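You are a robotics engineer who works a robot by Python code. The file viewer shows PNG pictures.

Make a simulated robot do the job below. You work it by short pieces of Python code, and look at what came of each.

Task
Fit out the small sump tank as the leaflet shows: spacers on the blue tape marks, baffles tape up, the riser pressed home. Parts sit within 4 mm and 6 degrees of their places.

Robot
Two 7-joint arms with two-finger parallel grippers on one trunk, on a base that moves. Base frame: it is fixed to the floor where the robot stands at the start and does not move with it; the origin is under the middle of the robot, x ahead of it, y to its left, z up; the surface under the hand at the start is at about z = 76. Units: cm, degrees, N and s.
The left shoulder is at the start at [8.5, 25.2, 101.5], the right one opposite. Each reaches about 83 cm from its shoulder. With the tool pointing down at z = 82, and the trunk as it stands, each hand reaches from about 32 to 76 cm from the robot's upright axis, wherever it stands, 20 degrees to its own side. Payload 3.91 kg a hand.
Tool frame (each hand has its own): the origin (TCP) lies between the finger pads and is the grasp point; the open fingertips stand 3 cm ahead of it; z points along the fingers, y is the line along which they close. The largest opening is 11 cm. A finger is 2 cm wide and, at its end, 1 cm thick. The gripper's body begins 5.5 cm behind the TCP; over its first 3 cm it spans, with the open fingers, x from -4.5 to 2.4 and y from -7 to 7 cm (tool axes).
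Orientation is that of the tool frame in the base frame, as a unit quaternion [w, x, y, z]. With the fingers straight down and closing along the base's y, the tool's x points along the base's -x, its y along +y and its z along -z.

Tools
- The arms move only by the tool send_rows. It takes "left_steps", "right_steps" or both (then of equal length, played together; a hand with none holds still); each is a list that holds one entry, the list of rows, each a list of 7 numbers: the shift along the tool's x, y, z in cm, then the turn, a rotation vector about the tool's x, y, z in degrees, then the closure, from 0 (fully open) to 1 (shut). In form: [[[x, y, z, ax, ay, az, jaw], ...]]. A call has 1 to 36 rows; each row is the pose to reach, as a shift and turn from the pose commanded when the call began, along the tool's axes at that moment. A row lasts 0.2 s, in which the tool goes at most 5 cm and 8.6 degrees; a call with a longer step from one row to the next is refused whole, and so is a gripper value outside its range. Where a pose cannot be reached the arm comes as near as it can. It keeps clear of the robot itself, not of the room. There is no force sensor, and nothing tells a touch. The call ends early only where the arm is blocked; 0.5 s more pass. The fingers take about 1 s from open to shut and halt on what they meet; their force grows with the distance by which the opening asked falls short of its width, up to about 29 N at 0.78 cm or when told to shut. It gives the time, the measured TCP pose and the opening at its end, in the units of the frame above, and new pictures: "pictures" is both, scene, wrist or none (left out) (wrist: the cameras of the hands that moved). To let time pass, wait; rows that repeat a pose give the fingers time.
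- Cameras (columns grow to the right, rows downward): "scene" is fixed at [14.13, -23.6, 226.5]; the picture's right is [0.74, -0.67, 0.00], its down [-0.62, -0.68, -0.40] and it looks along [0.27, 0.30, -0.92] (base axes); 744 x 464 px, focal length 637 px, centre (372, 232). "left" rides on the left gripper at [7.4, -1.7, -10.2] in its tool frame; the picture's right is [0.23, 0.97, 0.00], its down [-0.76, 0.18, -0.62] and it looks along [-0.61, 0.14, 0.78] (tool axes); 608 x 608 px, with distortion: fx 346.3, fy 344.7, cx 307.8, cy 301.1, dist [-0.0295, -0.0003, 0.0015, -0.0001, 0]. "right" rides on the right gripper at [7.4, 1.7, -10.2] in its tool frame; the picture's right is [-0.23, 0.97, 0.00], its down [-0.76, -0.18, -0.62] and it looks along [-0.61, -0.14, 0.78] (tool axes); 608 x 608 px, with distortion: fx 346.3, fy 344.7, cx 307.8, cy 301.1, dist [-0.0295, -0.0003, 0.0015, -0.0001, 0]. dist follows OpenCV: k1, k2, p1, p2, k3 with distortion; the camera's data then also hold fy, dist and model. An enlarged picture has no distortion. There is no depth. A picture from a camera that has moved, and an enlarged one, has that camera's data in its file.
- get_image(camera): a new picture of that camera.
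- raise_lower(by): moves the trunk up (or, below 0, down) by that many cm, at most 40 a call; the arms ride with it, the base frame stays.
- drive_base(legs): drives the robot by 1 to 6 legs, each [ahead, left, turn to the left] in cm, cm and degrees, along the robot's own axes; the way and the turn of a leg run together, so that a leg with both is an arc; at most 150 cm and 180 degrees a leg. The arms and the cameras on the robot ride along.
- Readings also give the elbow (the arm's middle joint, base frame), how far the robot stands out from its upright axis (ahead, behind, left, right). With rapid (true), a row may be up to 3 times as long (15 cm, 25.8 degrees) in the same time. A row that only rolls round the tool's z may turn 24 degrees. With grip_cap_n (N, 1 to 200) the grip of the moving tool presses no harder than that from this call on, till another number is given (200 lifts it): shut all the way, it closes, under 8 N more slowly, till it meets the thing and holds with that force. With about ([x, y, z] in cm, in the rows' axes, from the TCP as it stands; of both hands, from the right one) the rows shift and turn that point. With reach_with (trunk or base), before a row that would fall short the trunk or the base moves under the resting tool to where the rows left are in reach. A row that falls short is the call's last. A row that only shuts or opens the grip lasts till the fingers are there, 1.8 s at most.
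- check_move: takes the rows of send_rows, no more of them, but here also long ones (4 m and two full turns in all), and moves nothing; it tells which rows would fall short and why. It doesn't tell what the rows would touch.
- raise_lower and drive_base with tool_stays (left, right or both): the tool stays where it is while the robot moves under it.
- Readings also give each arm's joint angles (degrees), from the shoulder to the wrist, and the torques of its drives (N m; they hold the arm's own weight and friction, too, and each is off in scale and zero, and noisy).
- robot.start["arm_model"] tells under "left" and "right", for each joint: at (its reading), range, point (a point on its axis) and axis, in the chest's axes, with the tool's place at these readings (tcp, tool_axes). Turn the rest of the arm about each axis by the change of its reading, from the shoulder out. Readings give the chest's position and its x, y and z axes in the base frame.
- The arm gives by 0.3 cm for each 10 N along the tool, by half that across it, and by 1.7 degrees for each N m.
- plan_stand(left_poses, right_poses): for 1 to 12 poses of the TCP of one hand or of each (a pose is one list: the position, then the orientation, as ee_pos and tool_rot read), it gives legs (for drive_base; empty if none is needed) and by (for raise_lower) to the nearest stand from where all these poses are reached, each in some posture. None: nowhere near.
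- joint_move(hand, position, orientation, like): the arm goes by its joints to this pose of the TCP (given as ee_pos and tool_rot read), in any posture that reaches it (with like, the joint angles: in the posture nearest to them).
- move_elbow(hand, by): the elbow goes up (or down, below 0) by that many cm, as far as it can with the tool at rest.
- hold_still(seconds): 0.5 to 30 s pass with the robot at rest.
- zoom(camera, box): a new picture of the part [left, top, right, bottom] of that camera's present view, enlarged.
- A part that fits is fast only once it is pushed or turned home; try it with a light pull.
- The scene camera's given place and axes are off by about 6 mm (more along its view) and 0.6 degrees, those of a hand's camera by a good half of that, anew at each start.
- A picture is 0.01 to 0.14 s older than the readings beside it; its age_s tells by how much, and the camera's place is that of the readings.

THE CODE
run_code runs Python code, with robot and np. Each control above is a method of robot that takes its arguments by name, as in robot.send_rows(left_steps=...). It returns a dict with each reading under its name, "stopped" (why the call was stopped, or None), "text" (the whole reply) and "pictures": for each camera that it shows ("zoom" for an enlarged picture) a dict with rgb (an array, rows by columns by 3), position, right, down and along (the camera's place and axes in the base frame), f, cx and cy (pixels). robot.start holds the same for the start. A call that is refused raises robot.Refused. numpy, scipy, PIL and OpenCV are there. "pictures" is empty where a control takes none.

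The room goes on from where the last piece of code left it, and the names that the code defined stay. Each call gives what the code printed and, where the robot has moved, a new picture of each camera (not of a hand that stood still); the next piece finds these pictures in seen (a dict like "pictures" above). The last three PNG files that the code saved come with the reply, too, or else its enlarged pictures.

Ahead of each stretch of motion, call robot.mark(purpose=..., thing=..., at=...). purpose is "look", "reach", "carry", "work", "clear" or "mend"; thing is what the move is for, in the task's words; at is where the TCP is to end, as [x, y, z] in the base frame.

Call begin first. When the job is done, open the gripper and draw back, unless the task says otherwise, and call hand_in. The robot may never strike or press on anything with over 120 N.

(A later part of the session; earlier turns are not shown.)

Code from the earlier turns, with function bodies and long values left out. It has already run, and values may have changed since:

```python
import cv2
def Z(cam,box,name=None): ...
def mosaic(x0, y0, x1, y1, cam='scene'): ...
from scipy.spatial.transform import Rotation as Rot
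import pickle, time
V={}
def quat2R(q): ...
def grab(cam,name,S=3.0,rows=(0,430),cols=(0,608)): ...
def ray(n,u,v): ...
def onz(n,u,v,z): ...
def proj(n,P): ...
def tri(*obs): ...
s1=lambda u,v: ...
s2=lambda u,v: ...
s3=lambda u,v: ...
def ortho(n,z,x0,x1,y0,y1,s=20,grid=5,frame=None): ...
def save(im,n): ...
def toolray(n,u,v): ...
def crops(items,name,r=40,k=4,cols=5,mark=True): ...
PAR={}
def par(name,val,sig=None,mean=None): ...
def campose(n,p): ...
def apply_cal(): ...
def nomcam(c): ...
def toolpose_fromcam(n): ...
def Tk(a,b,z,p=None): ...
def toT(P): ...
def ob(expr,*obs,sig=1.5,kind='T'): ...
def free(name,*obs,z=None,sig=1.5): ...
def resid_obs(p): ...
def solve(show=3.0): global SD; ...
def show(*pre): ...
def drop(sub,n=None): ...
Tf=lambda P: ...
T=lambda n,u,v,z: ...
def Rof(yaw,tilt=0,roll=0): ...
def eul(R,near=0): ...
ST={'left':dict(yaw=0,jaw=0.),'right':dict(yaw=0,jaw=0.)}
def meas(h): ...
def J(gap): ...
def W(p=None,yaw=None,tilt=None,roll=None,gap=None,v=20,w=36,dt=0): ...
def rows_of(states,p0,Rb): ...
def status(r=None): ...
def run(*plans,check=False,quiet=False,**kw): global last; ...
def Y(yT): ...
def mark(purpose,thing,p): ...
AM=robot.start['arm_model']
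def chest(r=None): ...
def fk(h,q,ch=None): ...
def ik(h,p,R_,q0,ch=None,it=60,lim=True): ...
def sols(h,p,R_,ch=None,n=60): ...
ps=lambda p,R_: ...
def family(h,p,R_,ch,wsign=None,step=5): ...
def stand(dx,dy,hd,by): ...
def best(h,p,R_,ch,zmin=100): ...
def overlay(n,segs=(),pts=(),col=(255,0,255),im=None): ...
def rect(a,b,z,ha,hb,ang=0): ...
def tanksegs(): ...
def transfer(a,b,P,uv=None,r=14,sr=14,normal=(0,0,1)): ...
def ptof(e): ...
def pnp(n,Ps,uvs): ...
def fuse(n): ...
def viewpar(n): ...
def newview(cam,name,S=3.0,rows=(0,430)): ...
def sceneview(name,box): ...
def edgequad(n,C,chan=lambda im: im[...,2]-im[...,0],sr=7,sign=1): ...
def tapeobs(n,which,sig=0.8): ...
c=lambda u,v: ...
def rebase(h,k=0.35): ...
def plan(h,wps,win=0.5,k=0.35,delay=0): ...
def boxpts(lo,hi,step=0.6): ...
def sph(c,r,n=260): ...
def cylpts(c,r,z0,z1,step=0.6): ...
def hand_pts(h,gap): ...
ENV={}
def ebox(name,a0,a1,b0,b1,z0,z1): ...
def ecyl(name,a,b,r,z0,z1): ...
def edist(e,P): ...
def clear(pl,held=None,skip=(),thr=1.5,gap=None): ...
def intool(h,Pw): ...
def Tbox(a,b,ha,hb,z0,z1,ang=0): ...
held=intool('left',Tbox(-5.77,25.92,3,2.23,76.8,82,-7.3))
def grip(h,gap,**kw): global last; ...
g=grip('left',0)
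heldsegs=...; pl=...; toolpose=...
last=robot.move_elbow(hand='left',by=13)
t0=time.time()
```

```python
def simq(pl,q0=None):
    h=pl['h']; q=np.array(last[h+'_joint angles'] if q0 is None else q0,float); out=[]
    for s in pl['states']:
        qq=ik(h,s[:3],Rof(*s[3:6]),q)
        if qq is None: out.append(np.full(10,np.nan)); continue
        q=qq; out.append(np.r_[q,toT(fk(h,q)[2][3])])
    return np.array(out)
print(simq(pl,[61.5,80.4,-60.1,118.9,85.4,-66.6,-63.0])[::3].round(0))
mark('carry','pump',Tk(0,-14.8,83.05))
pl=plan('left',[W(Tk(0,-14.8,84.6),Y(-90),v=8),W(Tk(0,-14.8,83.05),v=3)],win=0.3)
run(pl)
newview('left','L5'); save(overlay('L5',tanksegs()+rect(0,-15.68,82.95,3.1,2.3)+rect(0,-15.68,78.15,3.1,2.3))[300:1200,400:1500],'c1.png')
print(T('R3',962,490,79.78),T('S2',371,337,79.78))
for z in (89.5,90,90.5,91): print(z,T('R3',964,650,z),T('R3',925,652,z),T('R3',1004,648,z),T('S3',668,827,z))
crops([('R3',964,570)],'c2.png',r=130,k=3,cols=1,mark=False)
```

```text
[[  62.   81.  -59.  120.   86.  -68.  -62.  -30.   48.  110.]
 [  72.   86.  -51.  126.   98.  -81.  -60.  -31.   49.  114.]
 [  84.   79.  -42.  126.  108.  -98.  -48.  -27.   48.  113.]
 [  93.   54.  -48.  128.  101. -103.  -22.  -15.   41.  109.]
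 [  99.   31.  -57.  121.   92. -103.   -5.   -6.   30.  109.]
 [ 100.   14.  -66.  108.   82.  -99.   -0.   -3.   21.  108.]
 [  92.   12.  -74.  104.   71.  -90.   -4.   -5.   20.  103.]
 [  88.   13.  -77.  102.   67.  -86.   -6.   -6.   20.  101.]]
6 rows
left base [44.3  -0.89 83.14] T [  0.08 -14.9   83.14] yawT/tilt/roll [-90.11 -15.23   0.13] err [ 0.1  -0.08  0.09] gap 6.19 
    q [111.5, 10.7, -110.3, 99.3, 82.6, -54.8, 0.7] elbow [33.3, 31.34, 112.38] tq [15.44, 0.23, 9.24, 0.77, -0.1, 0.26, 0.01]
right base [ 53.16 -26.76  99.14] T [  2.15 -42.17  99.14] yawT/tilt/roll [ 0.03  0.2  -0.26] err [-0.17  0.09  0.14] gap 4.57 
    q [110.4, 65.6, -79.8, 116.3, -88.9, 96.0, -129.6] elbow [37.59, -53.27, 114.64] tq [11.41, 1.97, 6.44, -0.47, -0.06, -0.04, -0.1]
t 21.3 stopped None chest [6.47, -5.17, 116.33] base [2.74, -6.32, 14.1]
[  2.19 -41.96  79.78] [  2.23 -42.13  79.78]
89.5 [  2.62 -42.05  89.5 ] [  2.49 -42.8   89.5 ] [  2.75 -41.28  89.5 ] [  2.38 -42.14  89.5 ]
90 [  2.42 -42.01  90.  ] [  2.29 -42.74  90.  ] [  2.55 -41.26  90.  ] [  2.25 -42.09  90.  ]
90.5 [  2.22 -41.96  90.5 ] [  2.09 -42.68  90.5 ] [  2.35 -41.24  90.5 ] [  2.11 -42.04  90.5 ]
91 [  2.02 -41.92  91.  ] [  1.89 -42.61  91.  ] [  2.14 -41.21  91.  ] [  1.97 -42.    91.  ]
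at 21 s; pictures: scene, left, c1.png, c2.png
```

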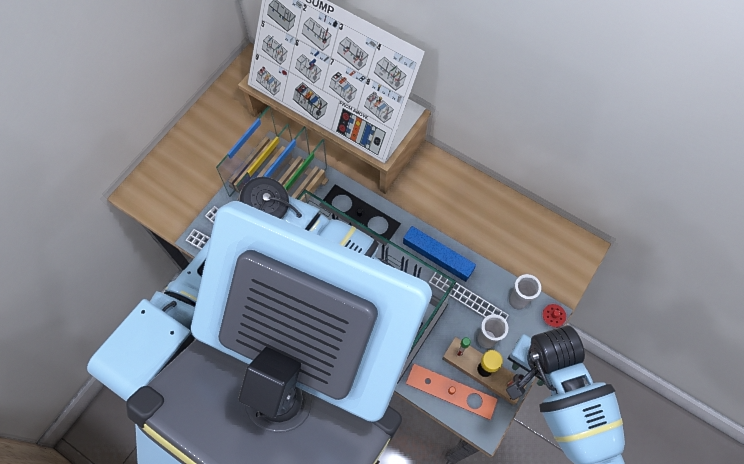

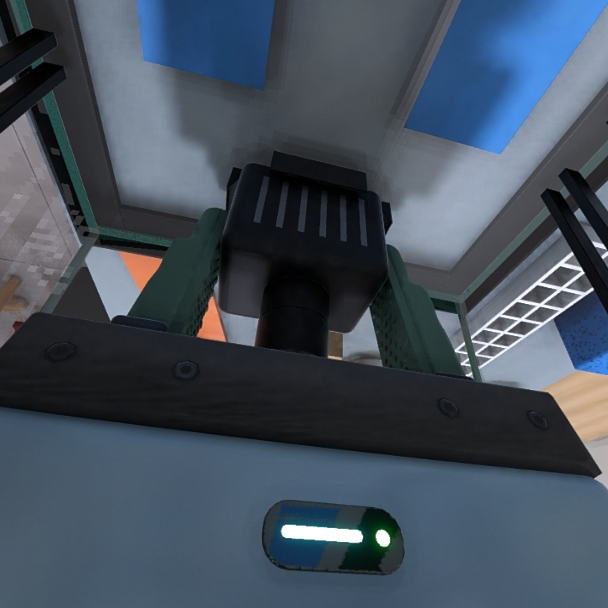

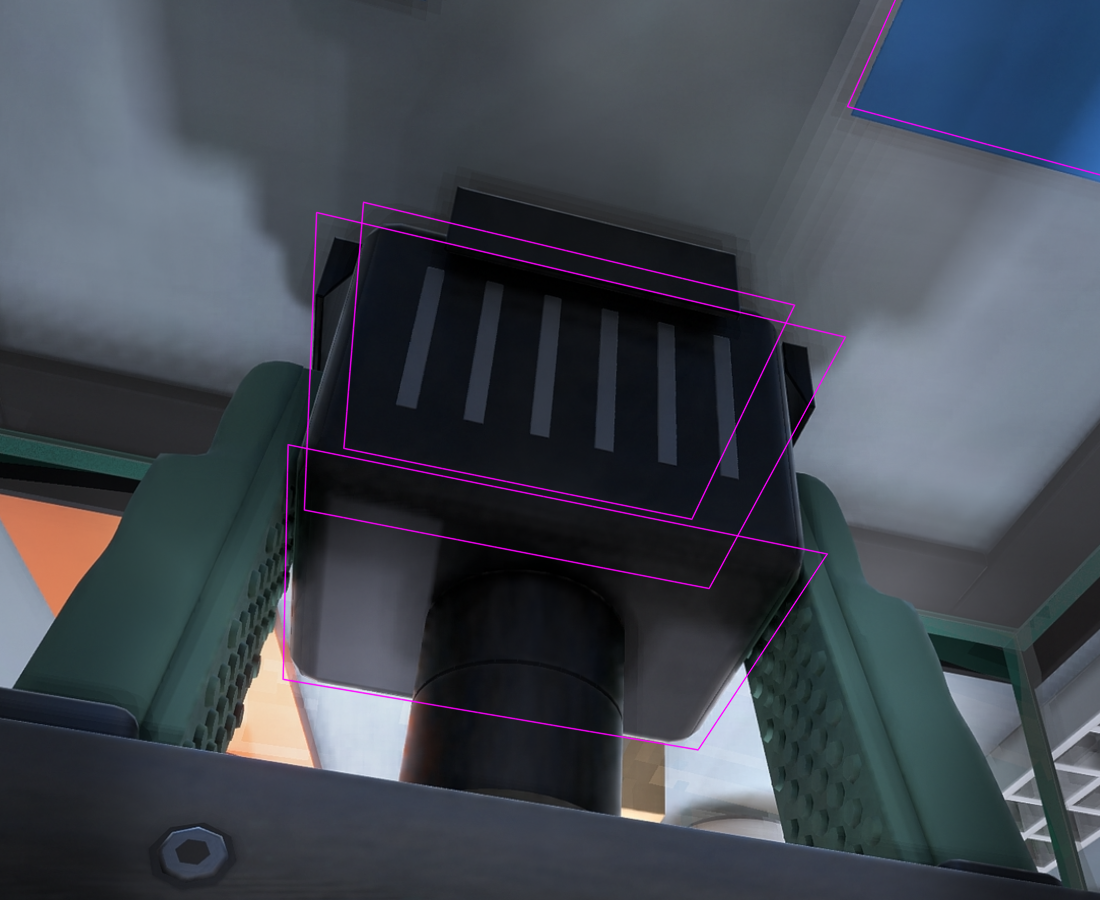

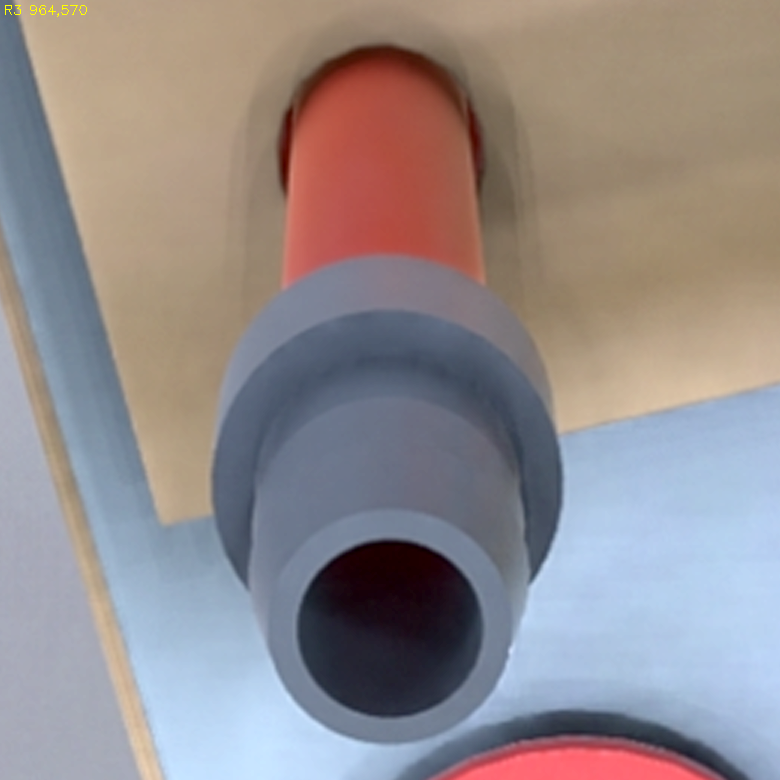

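```python
crops([('L0',1060,930),('L0',700,940),('R0',1640,690),s2(190,300),s2(420,430),s2(640,600)],'c1.png',r=110,k=3,cols=3,mark=False)
tp,R_=toolpose('L2')
def tsegs(lo,hi):
    C=np.array([[x,y,z] for x in (lo[0],hi[0]) for y in (lo[1],hi[1]) for z in (lo[2],hi[2])])
    return [(C[i],C[j]) for i in range(8) for j in range(i) if (C[i]!=C[j]).sum()==1]
S=[(tp+R_@a,tp+R_@b) for a,b in tsegs([-2.4,-7,-11.5],[2.4,7,-5.5])+tsegs([-4.5,-2.2,-11.5],[-2.4,2.2,-5.5])+[(np.array([0,0,3.]),np.array([0,0,-19.]))]]
save(cv2.resize(overlay('S1',S)[150:840,0:700],None,fx=1.6,fy=1.6),'c2.png')
for u,v in [(130,977),(1690,1217)]:
    o,d=toolray('L0',u,v); print(o+d*(-5.5-o[2])/d[2],o+d*(2.2-o[0])/d[0])
```

```text
[ 2.11 -5.45 -5.5 ] [ 2.2  -5.38 -5.58]
[ 2.19  5.43 -5.5 ] [ 2.2   5.42 -5.5 ]
at 21 s; pictures: c1.png, c2.png
```

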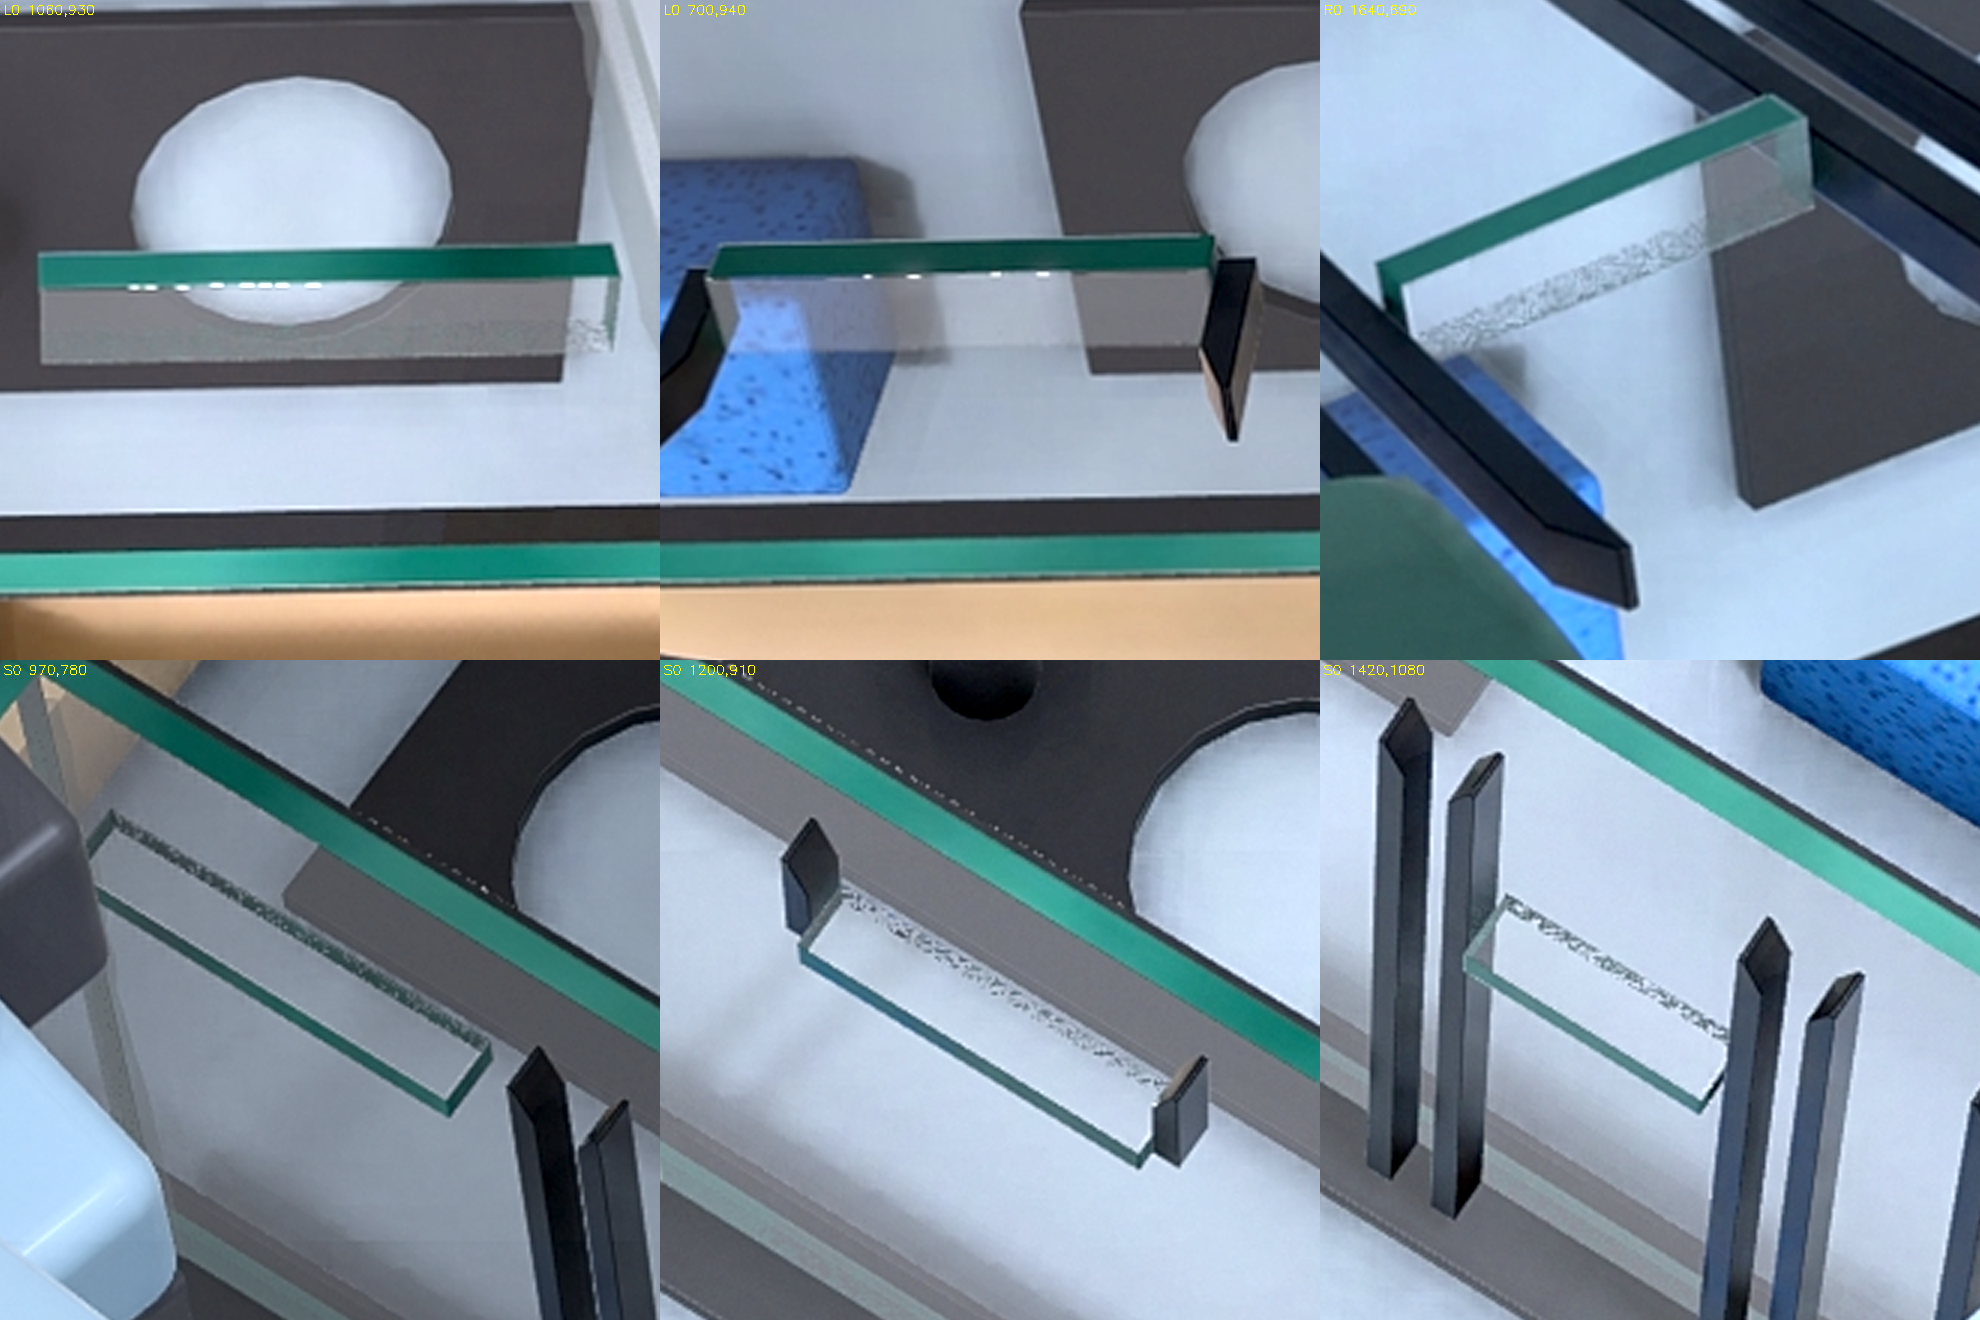

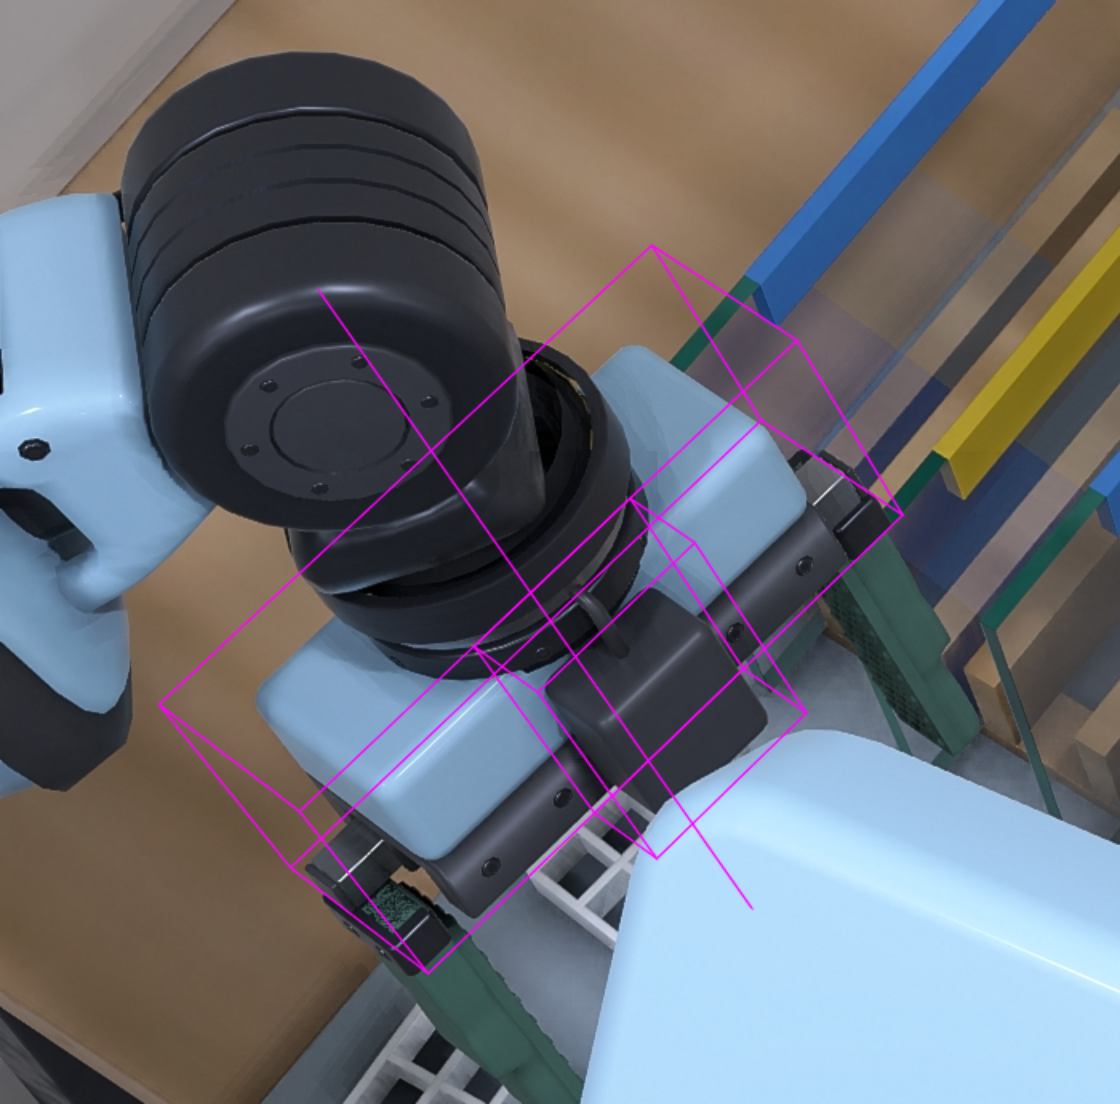

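```python
for k,v in dict(al=9.1,l1z=92.5,l1r=12.4,l1l=18.8,l2z=92.5,l2r=1.5,l2l=7,l3z=89,l3r=-7,l3l=-3.3,g2z=94,g2l=7.2,g2r=1.2,rb1=-7.1,rb2=-8.5,ry1=-10.5,ry2=-11.9,zry=92).items(): par(k,v)
ob('(al,l1r,l1z)',('L0',963.7,916.7),('S0',1010,816.7));ob('(al,l1l,l1z)',('L0',1156.7,911.7));ob('(Ai,l1r,l1z)',('S0',1023.7,797.7),('L0',964,941.7));ob('(Ai,l1l,l1z)',('S0',897.3,720))
ob('(al,l2r,l2z)',('L0',606,923.3),('S0',1250,964.3));ob('(al,l2l,l2z)',('L0',775.7,919.3),('S0',1136.7,895))
ob('(Ai,g2l,g2z)',('S0',1140.7,853),('L0',781,976.7));ob('(Ai,g2r,g2z)',('S0',1271.7,931.7),('L0',589,980))
ob('(al,l3r,l3z)',('R0',1556,675.7),('S0',1437.7,1115.7));ob('(al,l3l,l3z)',('R0',1692.3,619.3),('S0',1358.3,1067.3))
ob('(Ai,rb1,zrt)',('S0',1460.3,1055.7),('R0',1634,781));ob('(Ai,rb2,zrt)',('S0',1490.7,1074.3))
ob('(Ai,ry1,zry)',('S3',38,144));ob('(Ai,ry2,zry)',('S3',68,162))
solve();show('al','l1','l2','l3','g2','rb','ry','ra','rg','zr','Ai')
sp={}
for k in 'ABCD':
    print(k,[(i,round(PAR[f'sp{k}{i}_a'],2),round(PAR[f'sp{k}{i}_b'],2)) for i in (1,2,3,4) if f'sp{k}{i}_a' in PAR])
print('B',[T('L0',*q,78.03) for q in [(1783,74),(1753,221)]],[T('S0',u+60,v+120,78.03) for u,v in [(95,841),(145,773),(249,832),(199,903)]])
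print('D',[T('L0',*q,78.03) for q in [(1700,339),(1853,355),(1795,466),(1660,457)]])
save(V['S4']['rgb'],'S4.png')
```

```text
rms 0.74 189
   (sx,sy2,sz) L0 [1660. 1304.] [0.15 3.21]
   (bp4_a,bp4_b,zpl) L0 [711. 829.] [-1.66  3.  ]
Ai=10.46±0.02; zrt=93.66±0.09; rg2_a=10.44±0.04; rg2_b=-3.20±0.03; rg1_a=10.45±0.04; rg1_b=-1.83±0.03; ra1_a=10.44±0.05; ra1_b=11.84±0.04; ra2_a=10.42±0.05; ra2_b=10.50±0.04; al=9.52±0.04; l1z=92.85±0.10; l1r=12.67±0.03; l1l=18.64±0.05; l2z=92.81±0.11; l2r=1.60±0.04; l2l=6.83±0.04; l3z=89.01±0.12; l3r=-6.96±0.04; l3l=-3.34±0.04; g2z=94.47±0.10; g2l=7.14±0.04; g2r=1.29±0.04; rb1=-7.14±0.04; rb2=-8.46±0.06; ry1=-10.53±0.06; ry2=-11.83±0.06; zry=93.66±0.16
A [(1, -10.73, 29.86), (2, -10.42, 35.16), (3, -6.87, 35.02), (4, -7.14, 29.66)]
B [(1, -10.39, 37.71), (4, -6.77, 38.41)]
C [(1, -3.0, 29.7), (2, -3.22, 35.01), (3, 0.41, 35.12), (4, 0.59, 29.81)]
D [(1, -3.44, 38.17), (2, -2.84, 43.7), (4, 0.3, 38.33)]
B [array([-10.39,  37.72,  78.03]), array([-6.75, 38.47, 78.03])] [array([-10.7 ,  43.43,  78.03]), array([-7.14, 43.68, 78.03]), array([-6.82, 38.3 , 78.03]), array([-10.46,  38.01,  78.03])]
D [array([-3.44, 38.17, 78.03]), array([-2.85, 43.67, 78.03]), array([ 0.72, 43.39, 78.03]), array([ 0.31, 38.31, 78.03])]
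at 21 s; pictures: S4.png
```

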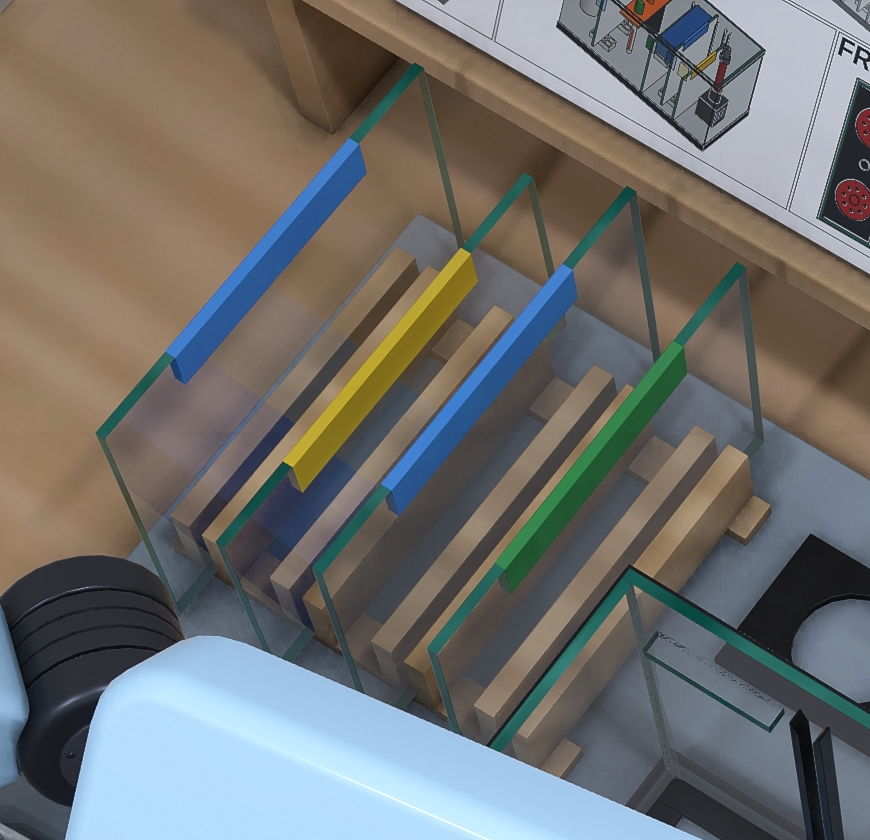

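```python
def triT(*o):
    P,r=tri(*o); return toT(P),r
print('green',triT(('S4',433,649),('L2',1454,638),('L0',1413,777)),T('L2',1347,318,77.3))
print('blue2',triT(('S4',318,570),('L2',1622,412),('L0',1620,791)),T('L2',1433,93,77.3),T('L0',1427,585,77.3))
print('yellow',triT(('S4',222,543),('L0',1745,722)),T('L0',1563,582,77.3))
print('blue1 bottom',T('L0',1701,584,77.3))
for nm,a,b,zs in [('g',(433,649),(741,265),(92.5,93.5)),('b2',(318,570),(630,188),(92,93)),('y',(222,543),(528,176),(88,89)),('b1',(101,434),(419,66),(92,93))]:
    for z in zs: print(nm,T('S4',*a,z),T('S4',*b,z))
def hand_pts(h,gap):
    g=gap/2; t,Rn=nomcam(h); d={}
    f=np.vstack([boxpts([-1,g,1.2],[1,g+1.0,3],.5),boxpts([-1.1,g,-5.5],[1.1,g+1.5,1.2]),boxpts([-1.3,g,-7],[1.3,g+1.5,-5])]); d['fing']=np.vstack([f,f*[1,-1,1]])
    d['body']=np.vstack([boxpts([-2.4,-5.7,-10.6],[2.4,5.7,-5.5],.8),boxpts([-4.5,-1.9,-10.8],[-2.4,1.9,-6.3],.8),cylpts((0,0),3.8,-15,-10.5,1)])
    d['cam']=np.vstack([sph(t-1.0*Rn[:,2],2.6),np.linspace(t+[0,0,-2],[3,0,-14],8)]); d['wrist']=sph([0,0,-19],5.9,400)
    return d
for s,nm in ((1,'F'),(-1,'N')):
    aa=lambda x:sorted([s*x,s*10.47])
    for i,b in enumerate((11.17,-2.51,-7.81,-11.18)): ebox(f'rail{nm}{i}',*aa(9.7),b-.8,b+.8,78,93.7)
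    ebox('ledge1'+nm,*aa(9.5),12.6,18.7,92.3,92.85);ebox('ledge2'+nm,*aa(9.5),1.1,7.3,92.3,94.5);ebox('ledge3'+nm,*aa(9.5),-7,-3.3,88.5,89)
def armclear(pl,thr=3,q0=None,skip=()):
    h=pl['h']; Q=simq(pl,q0); res={}; rg=np.array(AM[h]['range'])
    for i,q in enumerate(Q):
        if np.isnan(q[0]): res['IK','fail']=(-9,i); continue
        pts=toT(fk(h,q[:7])[2]); e,w,s=pts[3],pts[5],pts[1]
        for nm,P,r in (('fore',w+(e-w)*np.linspace(.25,.55,5)[:,None],6.0),('fore2',w+(e-w)*np.linspace(.55,1,5)[:,None],4.5),('elbow',e[None],7),('upper',e+(s-e)*np.linspace(0,1,6)[:,None],5)):
            for n,E in ENV.items():
                if n in skip: continue
                m=edist(E,P).min()-r
                if m<thr and m<res.get((nm,n),(9,))[0]: res[nm,n]=(round(float(m),1),i)
    mg=np.minimum(Q[:,:7]-rg[:,0],rg[:,1]-Q[:,:7])
    print('  arm:',res or 'clear','| margin',np.nanmin(mg,0).round(0),'elbow z min %.0f'%np.nanmin(Q[:,9]),'end',Q[-1].round(0)); return Q
```

```text
green (array([ 5.05, 25.47, 92.66]), [0.04, 0.02, 0.02]) [ 5.22 25.76 77.3 ]
blue2 (array([ 5.03, 30.82, 93.65]), [0.04, 0.02, 0.03]) [ 5.22 31.22 77.3 ] [ 5.09 31.35 77.3 ]
yellow (array([ 5.14, 36.72, 89.49]), [0.01, 0.01]) [ 5.08 36.75 77.3 ]
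blue1 bottom [ 5.27 42.3  77.3 ]
g [ 5.14 25.57 92.5 ] [25.81 25.57 92.5 ]
g [ 4.83 25.15 93.5 ] [25.35 25.15 93.5 ]
b2 [ 5.54 31.62 92.  ] [26.52 31.69 92.  ]
b2 [ 5.24 31.16 93.  ] [26.06 31.23 93.  ]
y [ 5.59 37.44 88.  ] [26.47 37.47 88.  ]
y [ 5.29 36.96 89.  ] [26.02 36.99 89.  ]
b1 [ 5.58 42.57 92.  ] [26.49 42.52 92.  ]
b1 [ 5.27 42.03 93.  ] [26.03 41.98 93.  ]
at 21 s; pictures: none, as the robot has not moved
```

```python
for i in range(4): ENV.pop(f'baf{i}')
ebox('rack',7,24,22.5,45,76,80.5)
ebox('bafG',5,25.7,25.1,26.1,77,92.7);ebox('bafB2',5,25.7,30.5,31.6,77,93.7);ebox('bafY',5,25.7,36.4,37.1,77,89.5);ebox('bafB1',5,25.7,41.4,42.6,77,93.7)
ebox('pump',-3.1,3.1,-18,-13.4,77.9,83);ecyl('spigot',0,-15.68,1.35,83,86.05)
ecyl('heater',2.28,-35.0,2.25,77,89.7);ecyl('thermo',2.22,-28.44,1.15,77,91.4);ebox('stand',-.5,5.2,-44.8,-25.6,76,79.8)
ecyl('sock1',9.25,-32.1,2.8,77,88);ecyl('sock2',21.6,-33,2.8,77,88)
ebox('spB',-10.7,-6.8,37.9,43.7,76.8,78.05);ebox('spC',-3.25,.6,29.7,35.15,76.8,78.05);ebox('spD',-3.45,.75,38.1,43.7,76.8,78.05)
j0=ST['left']['jaw']; ST['left']['jaw']=J(8)
wl=[W(Tk(0,-14.4,90),v=16),W(Tk(-1,-9,102),v=22),W(Tk(-7.5,27,102),Y(-165),-10,gap=6.8,v=22),W(Tk(-8.9,32.42,96),Y(-183.1)),W(Tk(-8.9,32.42,87))]
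pl=plan('left',wl,k=0); clear(pl); armclear(pl); ST['left']['jaw']=j0
wr=[W(Tk(2.22,-42.0,93),gap=4.2,v=12),W(Tk(2.22,-42.0,88.7),v=8)]
pr=plan('right',wr); clear(pr); armclear(pr); run(pl,pr,check=True)
```

```text
left 23 rows; clearance: fing-pump 0.9@2.0
  arm: clear | margin [41. 34. 37. 16. 54. 16. 27.] elbow z min 113 end [ 114.   86. -108.  123.   85.  -83. -145.  -30.   49.  114.]
right 8 rows; clearance: fing-heater 1.15@8.0
  arm: clear | margin [60. 81. 61. 28. 64. 19. 42.] elbow z min 111 end [ 100.   65.  -86.  115. -100.   84. -130.  -20.  -64.  111.]
23 rows; every row is in reach
at 21 s; pictures: scene
```

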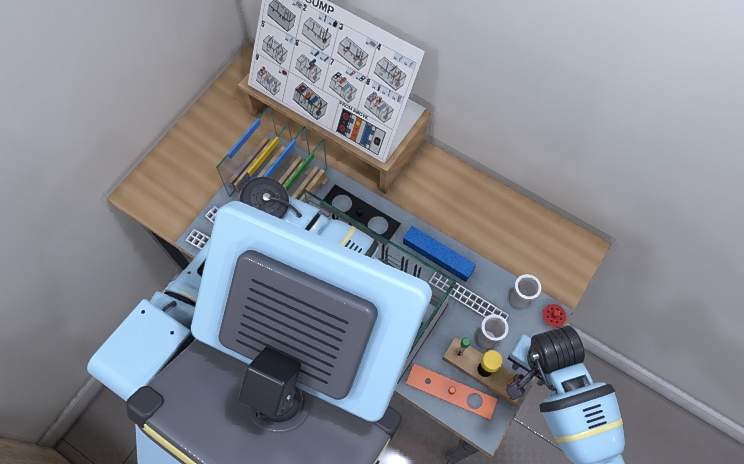

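```python
def pre(pl,gap=None):
    """put a grip-only row in front of a plan"""
    s=np.r_[pl['p0'],eul(pl['Rb'],pl['states'][0][3]),ST[pl['h']]['jaw'] if gap is None else J(gap)]
    pl['states']=np.vstack([s,pl['states']]); return pl
def after_grip(h,gap,wps,**kw):
    ST[h]['jaw']=J(gap); return pre(plan(h,wps,**kw),gap)
mark('clear','pump',Tk(-8.45,32.42,87))
wl=[W(Tk(0,-14.4,90),v=16),W(Tk(-1,-9,102),v=22),W(Tk(-7.5,27,102),Y(-165),-8,gap=6.8,v=22),W(Tk(-8.45,32.42,96),Y(-183.1)),W(Tk(-8.45,32.42,87))]
pl=after_grip('left',8,wl,k=0)
pr=pre(plan('right',wr,k=0,delay=2.6))
run(pl,pr)
newview('left','L6'); newview('right','R4')
save(overlay('L6',rect(-8.79,32.42,78.03,1.8,2.68,-3.1)+tanksegs()),'c1.png')
def circ(a,b,z,r,n=20):
    P=[Tk(a+r*np.cos(t),b+r*np.sin(t),z) for t in np.linspace(0,2*np.pi,n+1)]; return list(zip(P[:-1],P[1:]))
save(overlay('R4',circ(2.22,-42,88,1.2)+circ(2.22,-42,90.4,.75)+circ(2.22,-42,79.78,.85)),'c2.png')
```

```text
24 rows
left base [24.08 42.72 87.09] T [-8.53 32.39 87.09] yawT/tilt/roll [-183.17   -7.95   -0.01] err [-0.07 -0.05  0.09] gap 6.86 
    q [109.9, 86.5, -102.9, 124.0, 84.1, -81.7, -145.0] elbow [-1.45, 52.98, 114.16] tq [7.39, 1.69, 8.15, 1.16, -0.04, -0.04, -0.01]
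right base [ 53.28 -26.54  88.64] T [  2.32 -41.98  88.64] yawT/tilt/roll [ 0.03  0.2  -0.26] err [ 0.09  0.04 -0.06] gap 4.3 
    q [101.0, 64.5, -86.8, 114.7, -99.3, 83.6, -129.9] elbow [37.94, -53.05, 111.34] tq [12.23, 2.59, 6.5, 0.69, -0.02, 0.02, 0.01]
t 26.7 stopped None chest [6.5, -5.26, 116.2] base [2.74, -6.31, 14.1]
at 27 s; pictures: scene, right, left, c1.png, c2.png
```

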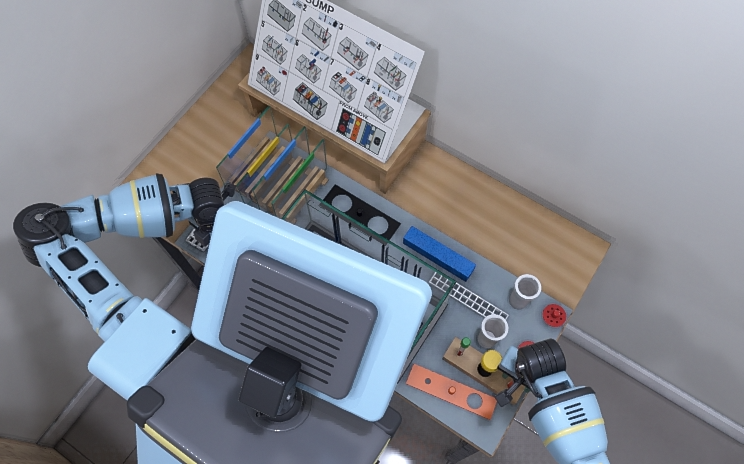

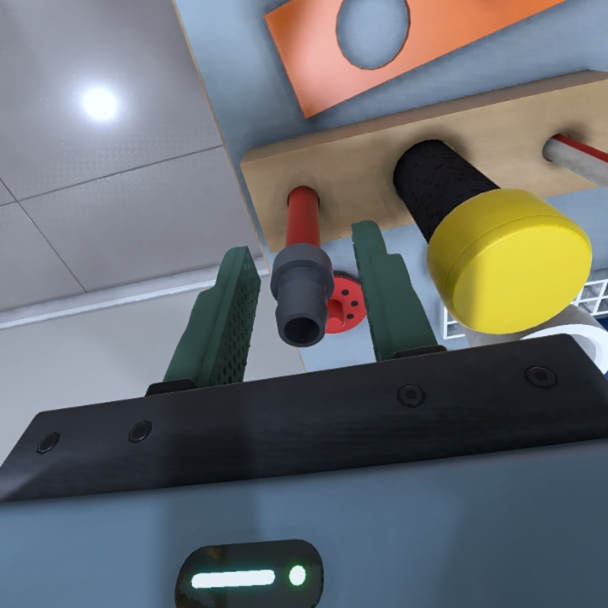

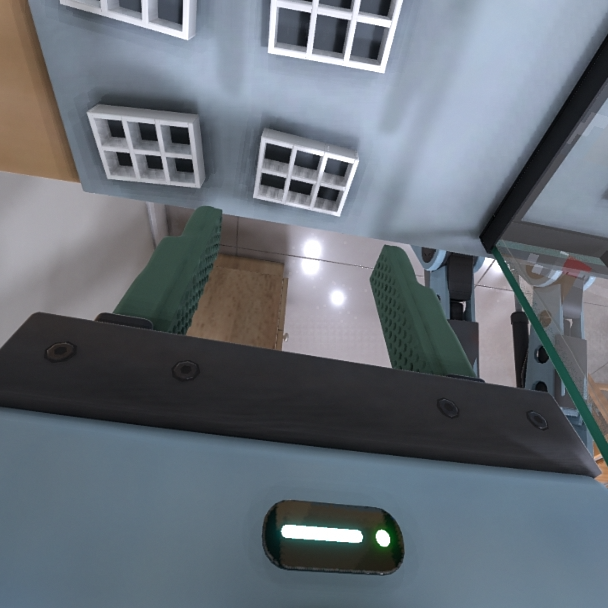

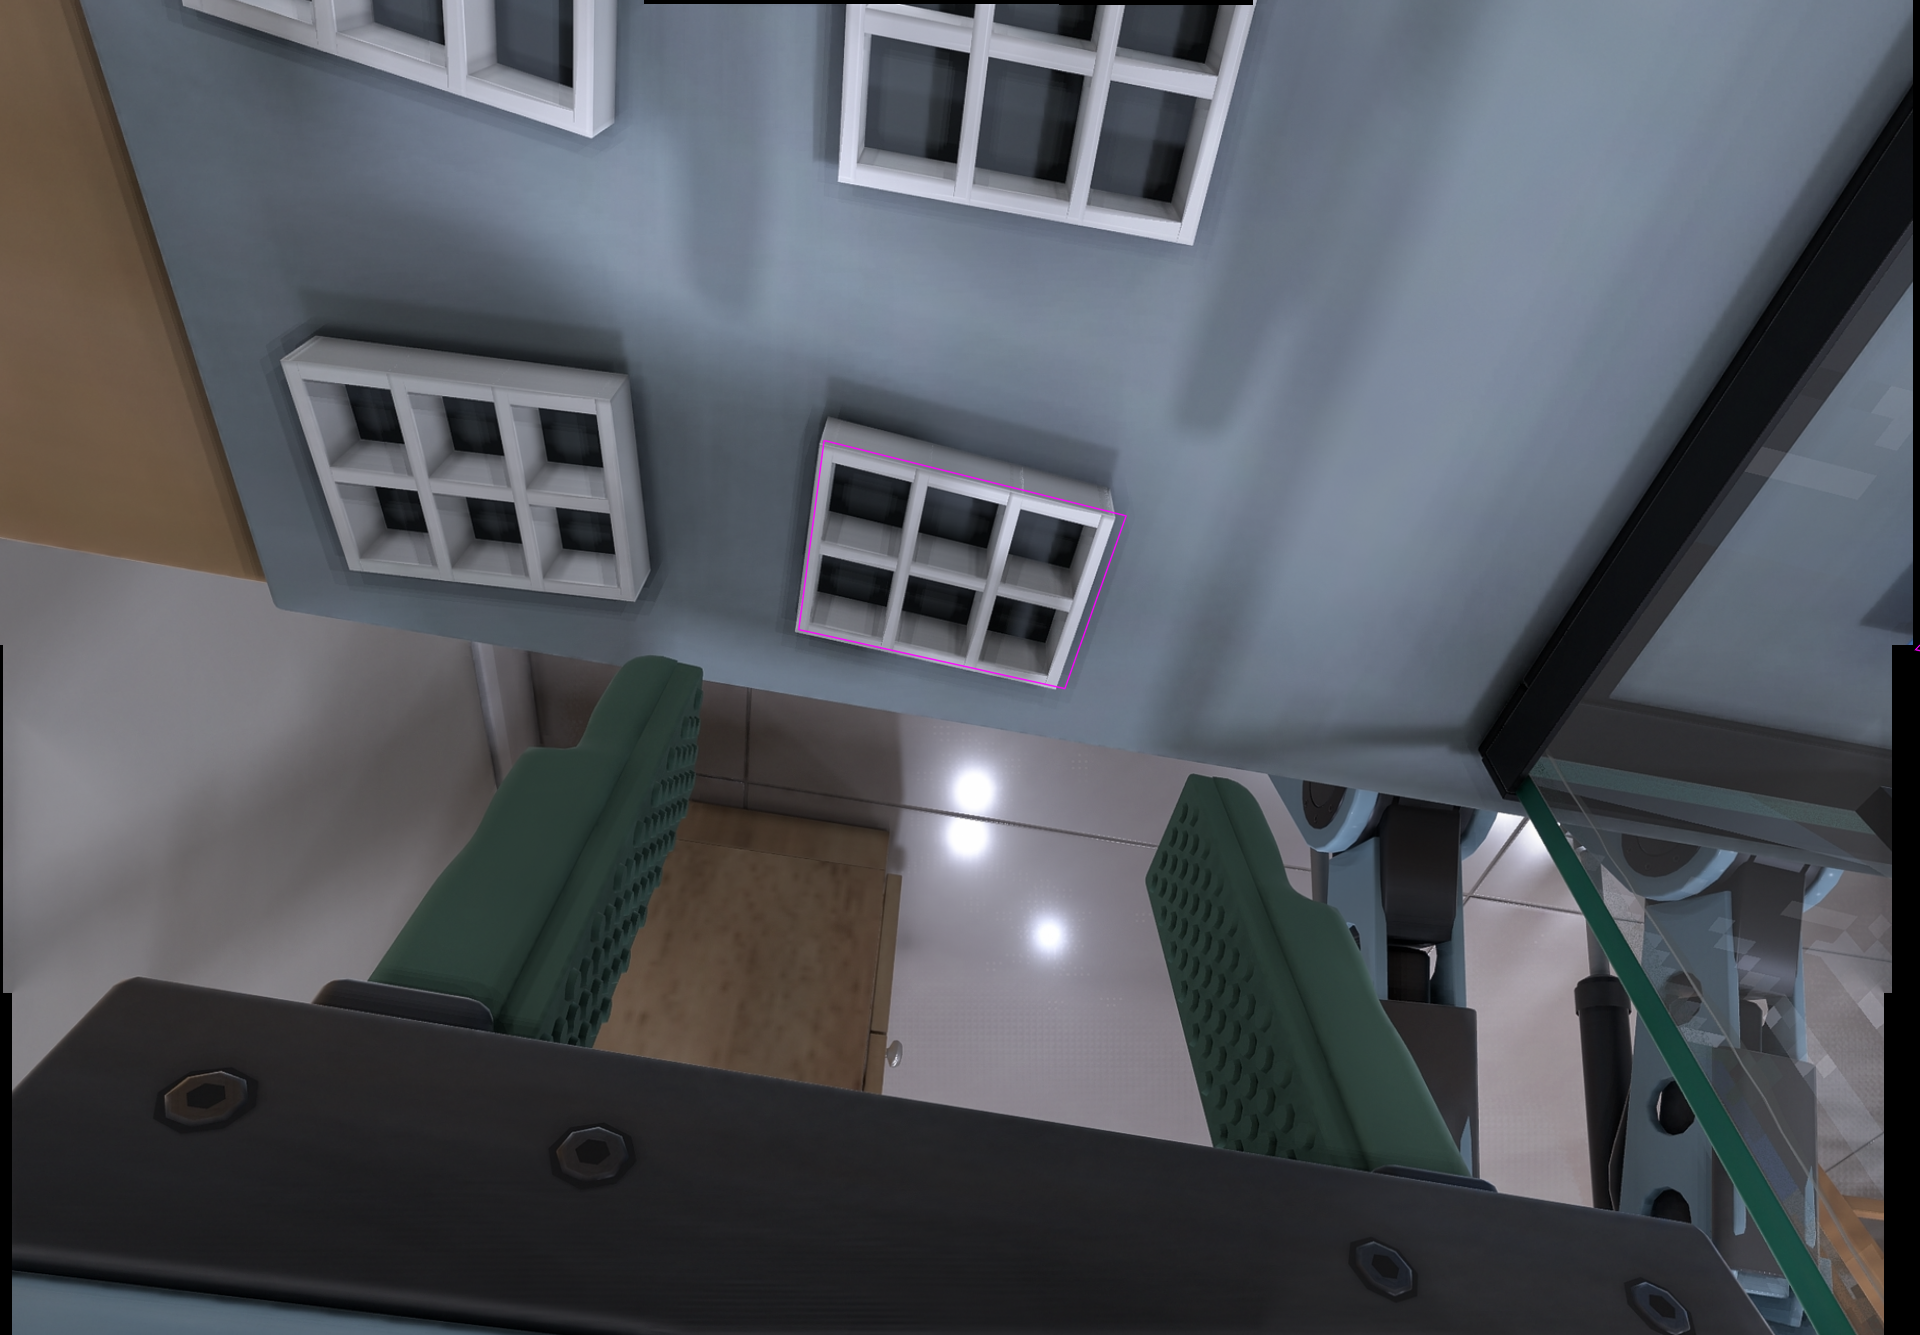

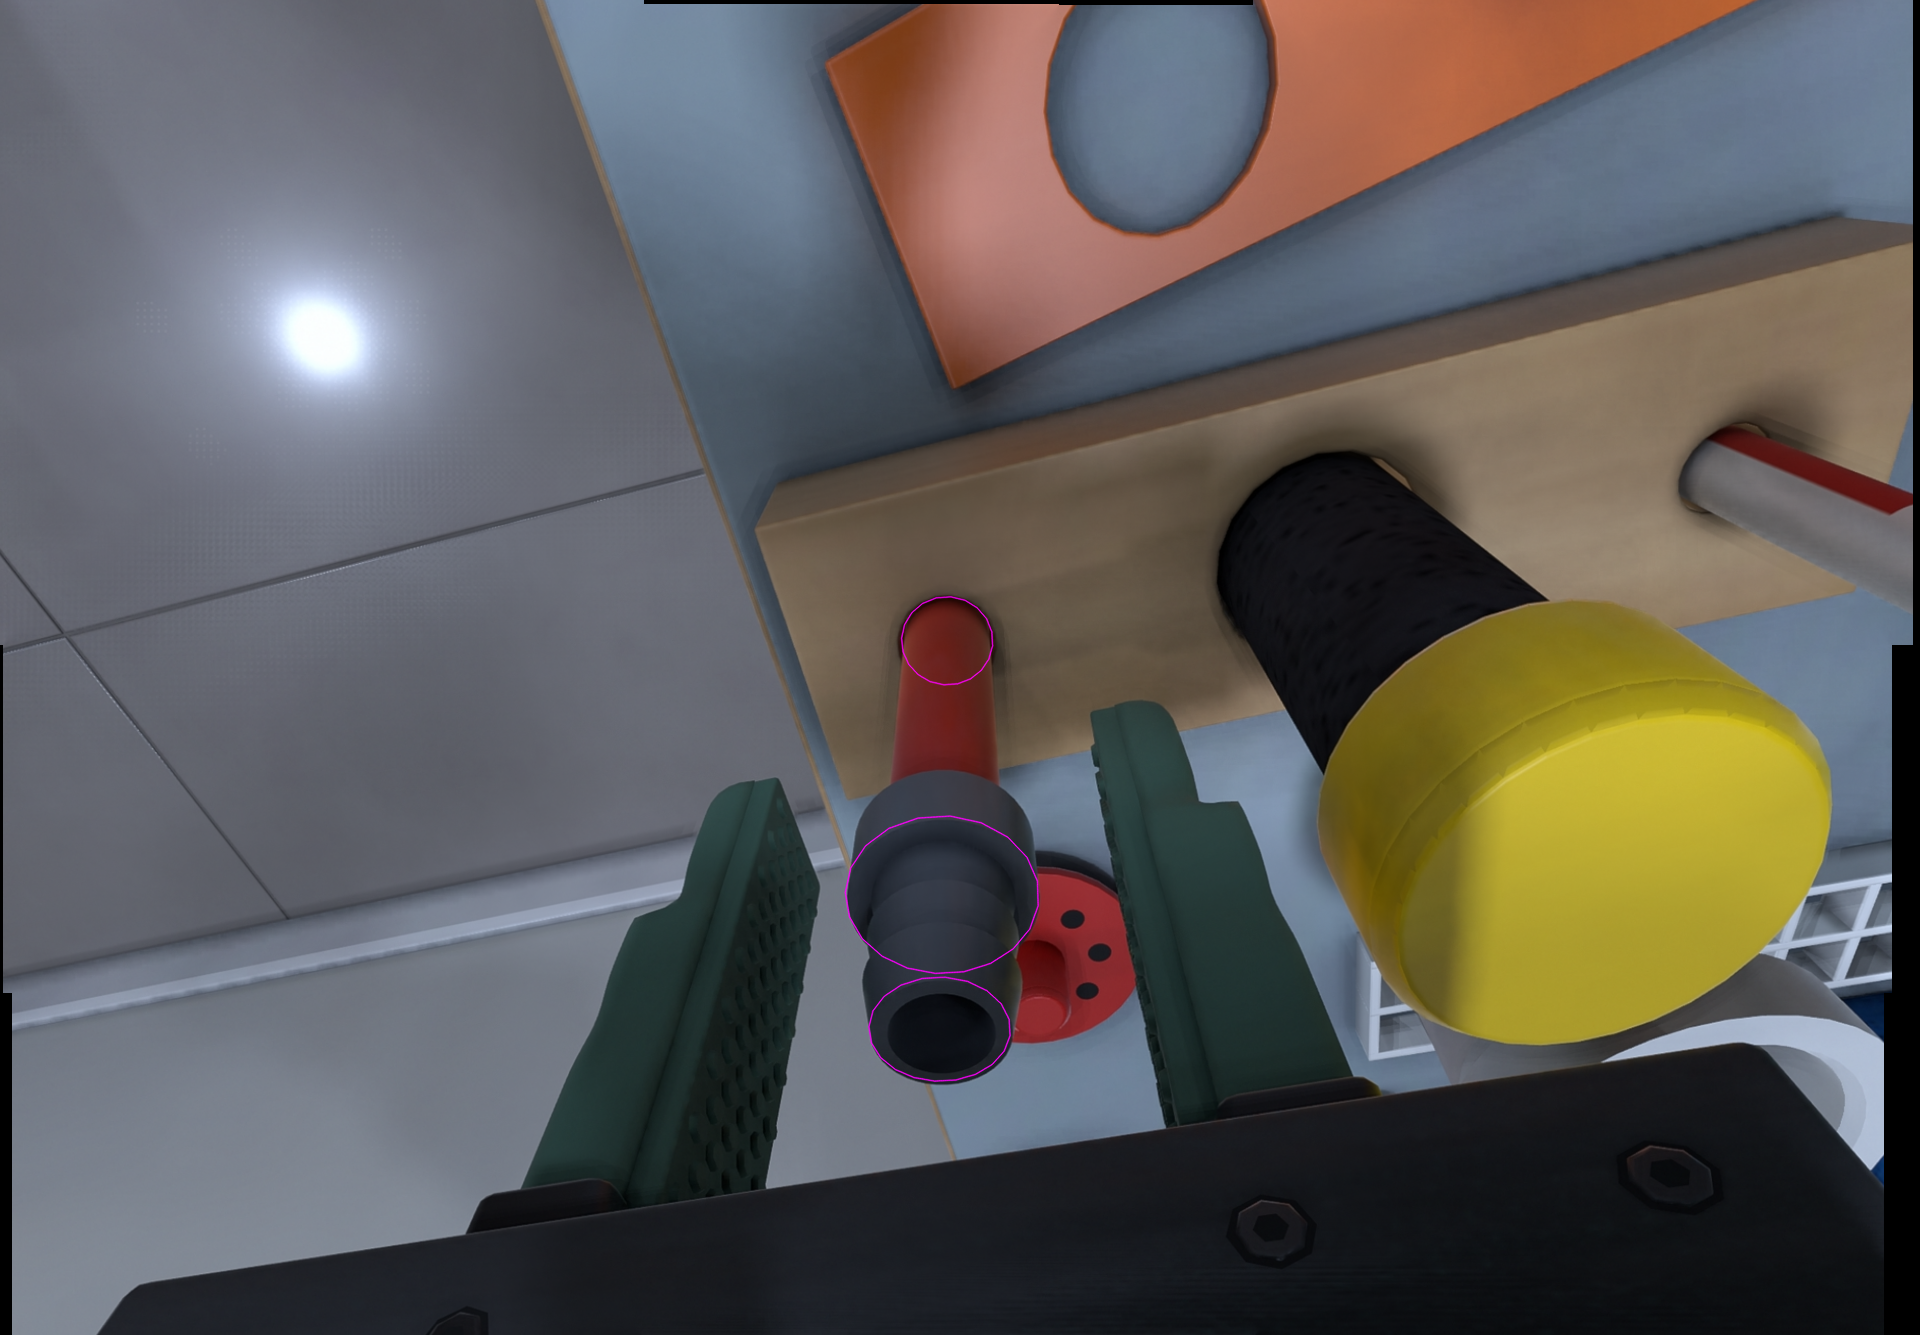

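```python
g=grip('right',0)
held=intool('right',Tf(cylpts((2.22,-42),0.8,76.9,87)))
if 2.0<g<2.6:
    mark('carry','riser',Tk(0,-15.68,96))
    pr=plan('right',[W(Tk(2.22,-42,93),v=12),W(Tk(2.22,-42,106),v=22),W(Tk(1.6,-34,110.5),v=22),W(Tk(0,-15.68,110.5),Y(0),0,0,v=22),W(Tk(0,-15.68,99.6),v=15)],k=0)
    clear(pr,held,gap=2.4); armclear(pr)
    run(pr)
    newview('right','R5')
    p0,R0_=toolpose('R4')
    save(overlay('R5',tanksegs()+circ(0,-15.68,86.05,1.35)+heldsegs('right','R5',circ(2.22,-42,88,1.2)+circ(2.22,-42,77,.8),p0,R0_)),'c1.png')
```

```text
right gap 2.31 stopped None
right 17 rows; clearance: held-stand -1.78@0.5, held-table 0.1@0.0
  arm: clear | margin [45. 47. 60. 27. 65.  8. 42.] elbow z min 112 end [116.  25. -85. 112. -87.  94. -93.  -4. -46. 116.]
17 rows
left base [24.03 42.75 87.09] T [-8.57 32.44 87.09] yawT/tilt/roll [-183.17   -7.95   -0.01] err [-0.12 -0.02  0.09] gap 6.86 
    q [108.9, 86.7, -101.8, 124.1, 84.0, -81.7, -145.0] elbow [-1.2, 52.77, 114.04] tq [7.77, 1.96, 8.34, 1.14, 0.13, -0.11, -0.02]
right base [44.53 -1.5  99.58] T [  0.15 -15.55  99.58] yawT/tilt/roll [ 0.03  0.08 -0.24] err [ 0.11  0.17 -0.02] gap 2.31 
    q [119.0, 24.7, -88.7, 111.8, -85.8, 91.3, -93.1] elbow [47.72, -32.12, 117.35] tq [16.13, 0.43, 6.21, -1.0, 0.1, -0.05, -0.08]
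t 31.2 stopped None chest [6.49, -5.26, 116.2] base [2.74, -6.31, 14.1]
at 31 s; pictures: scene, right, c1.png
```

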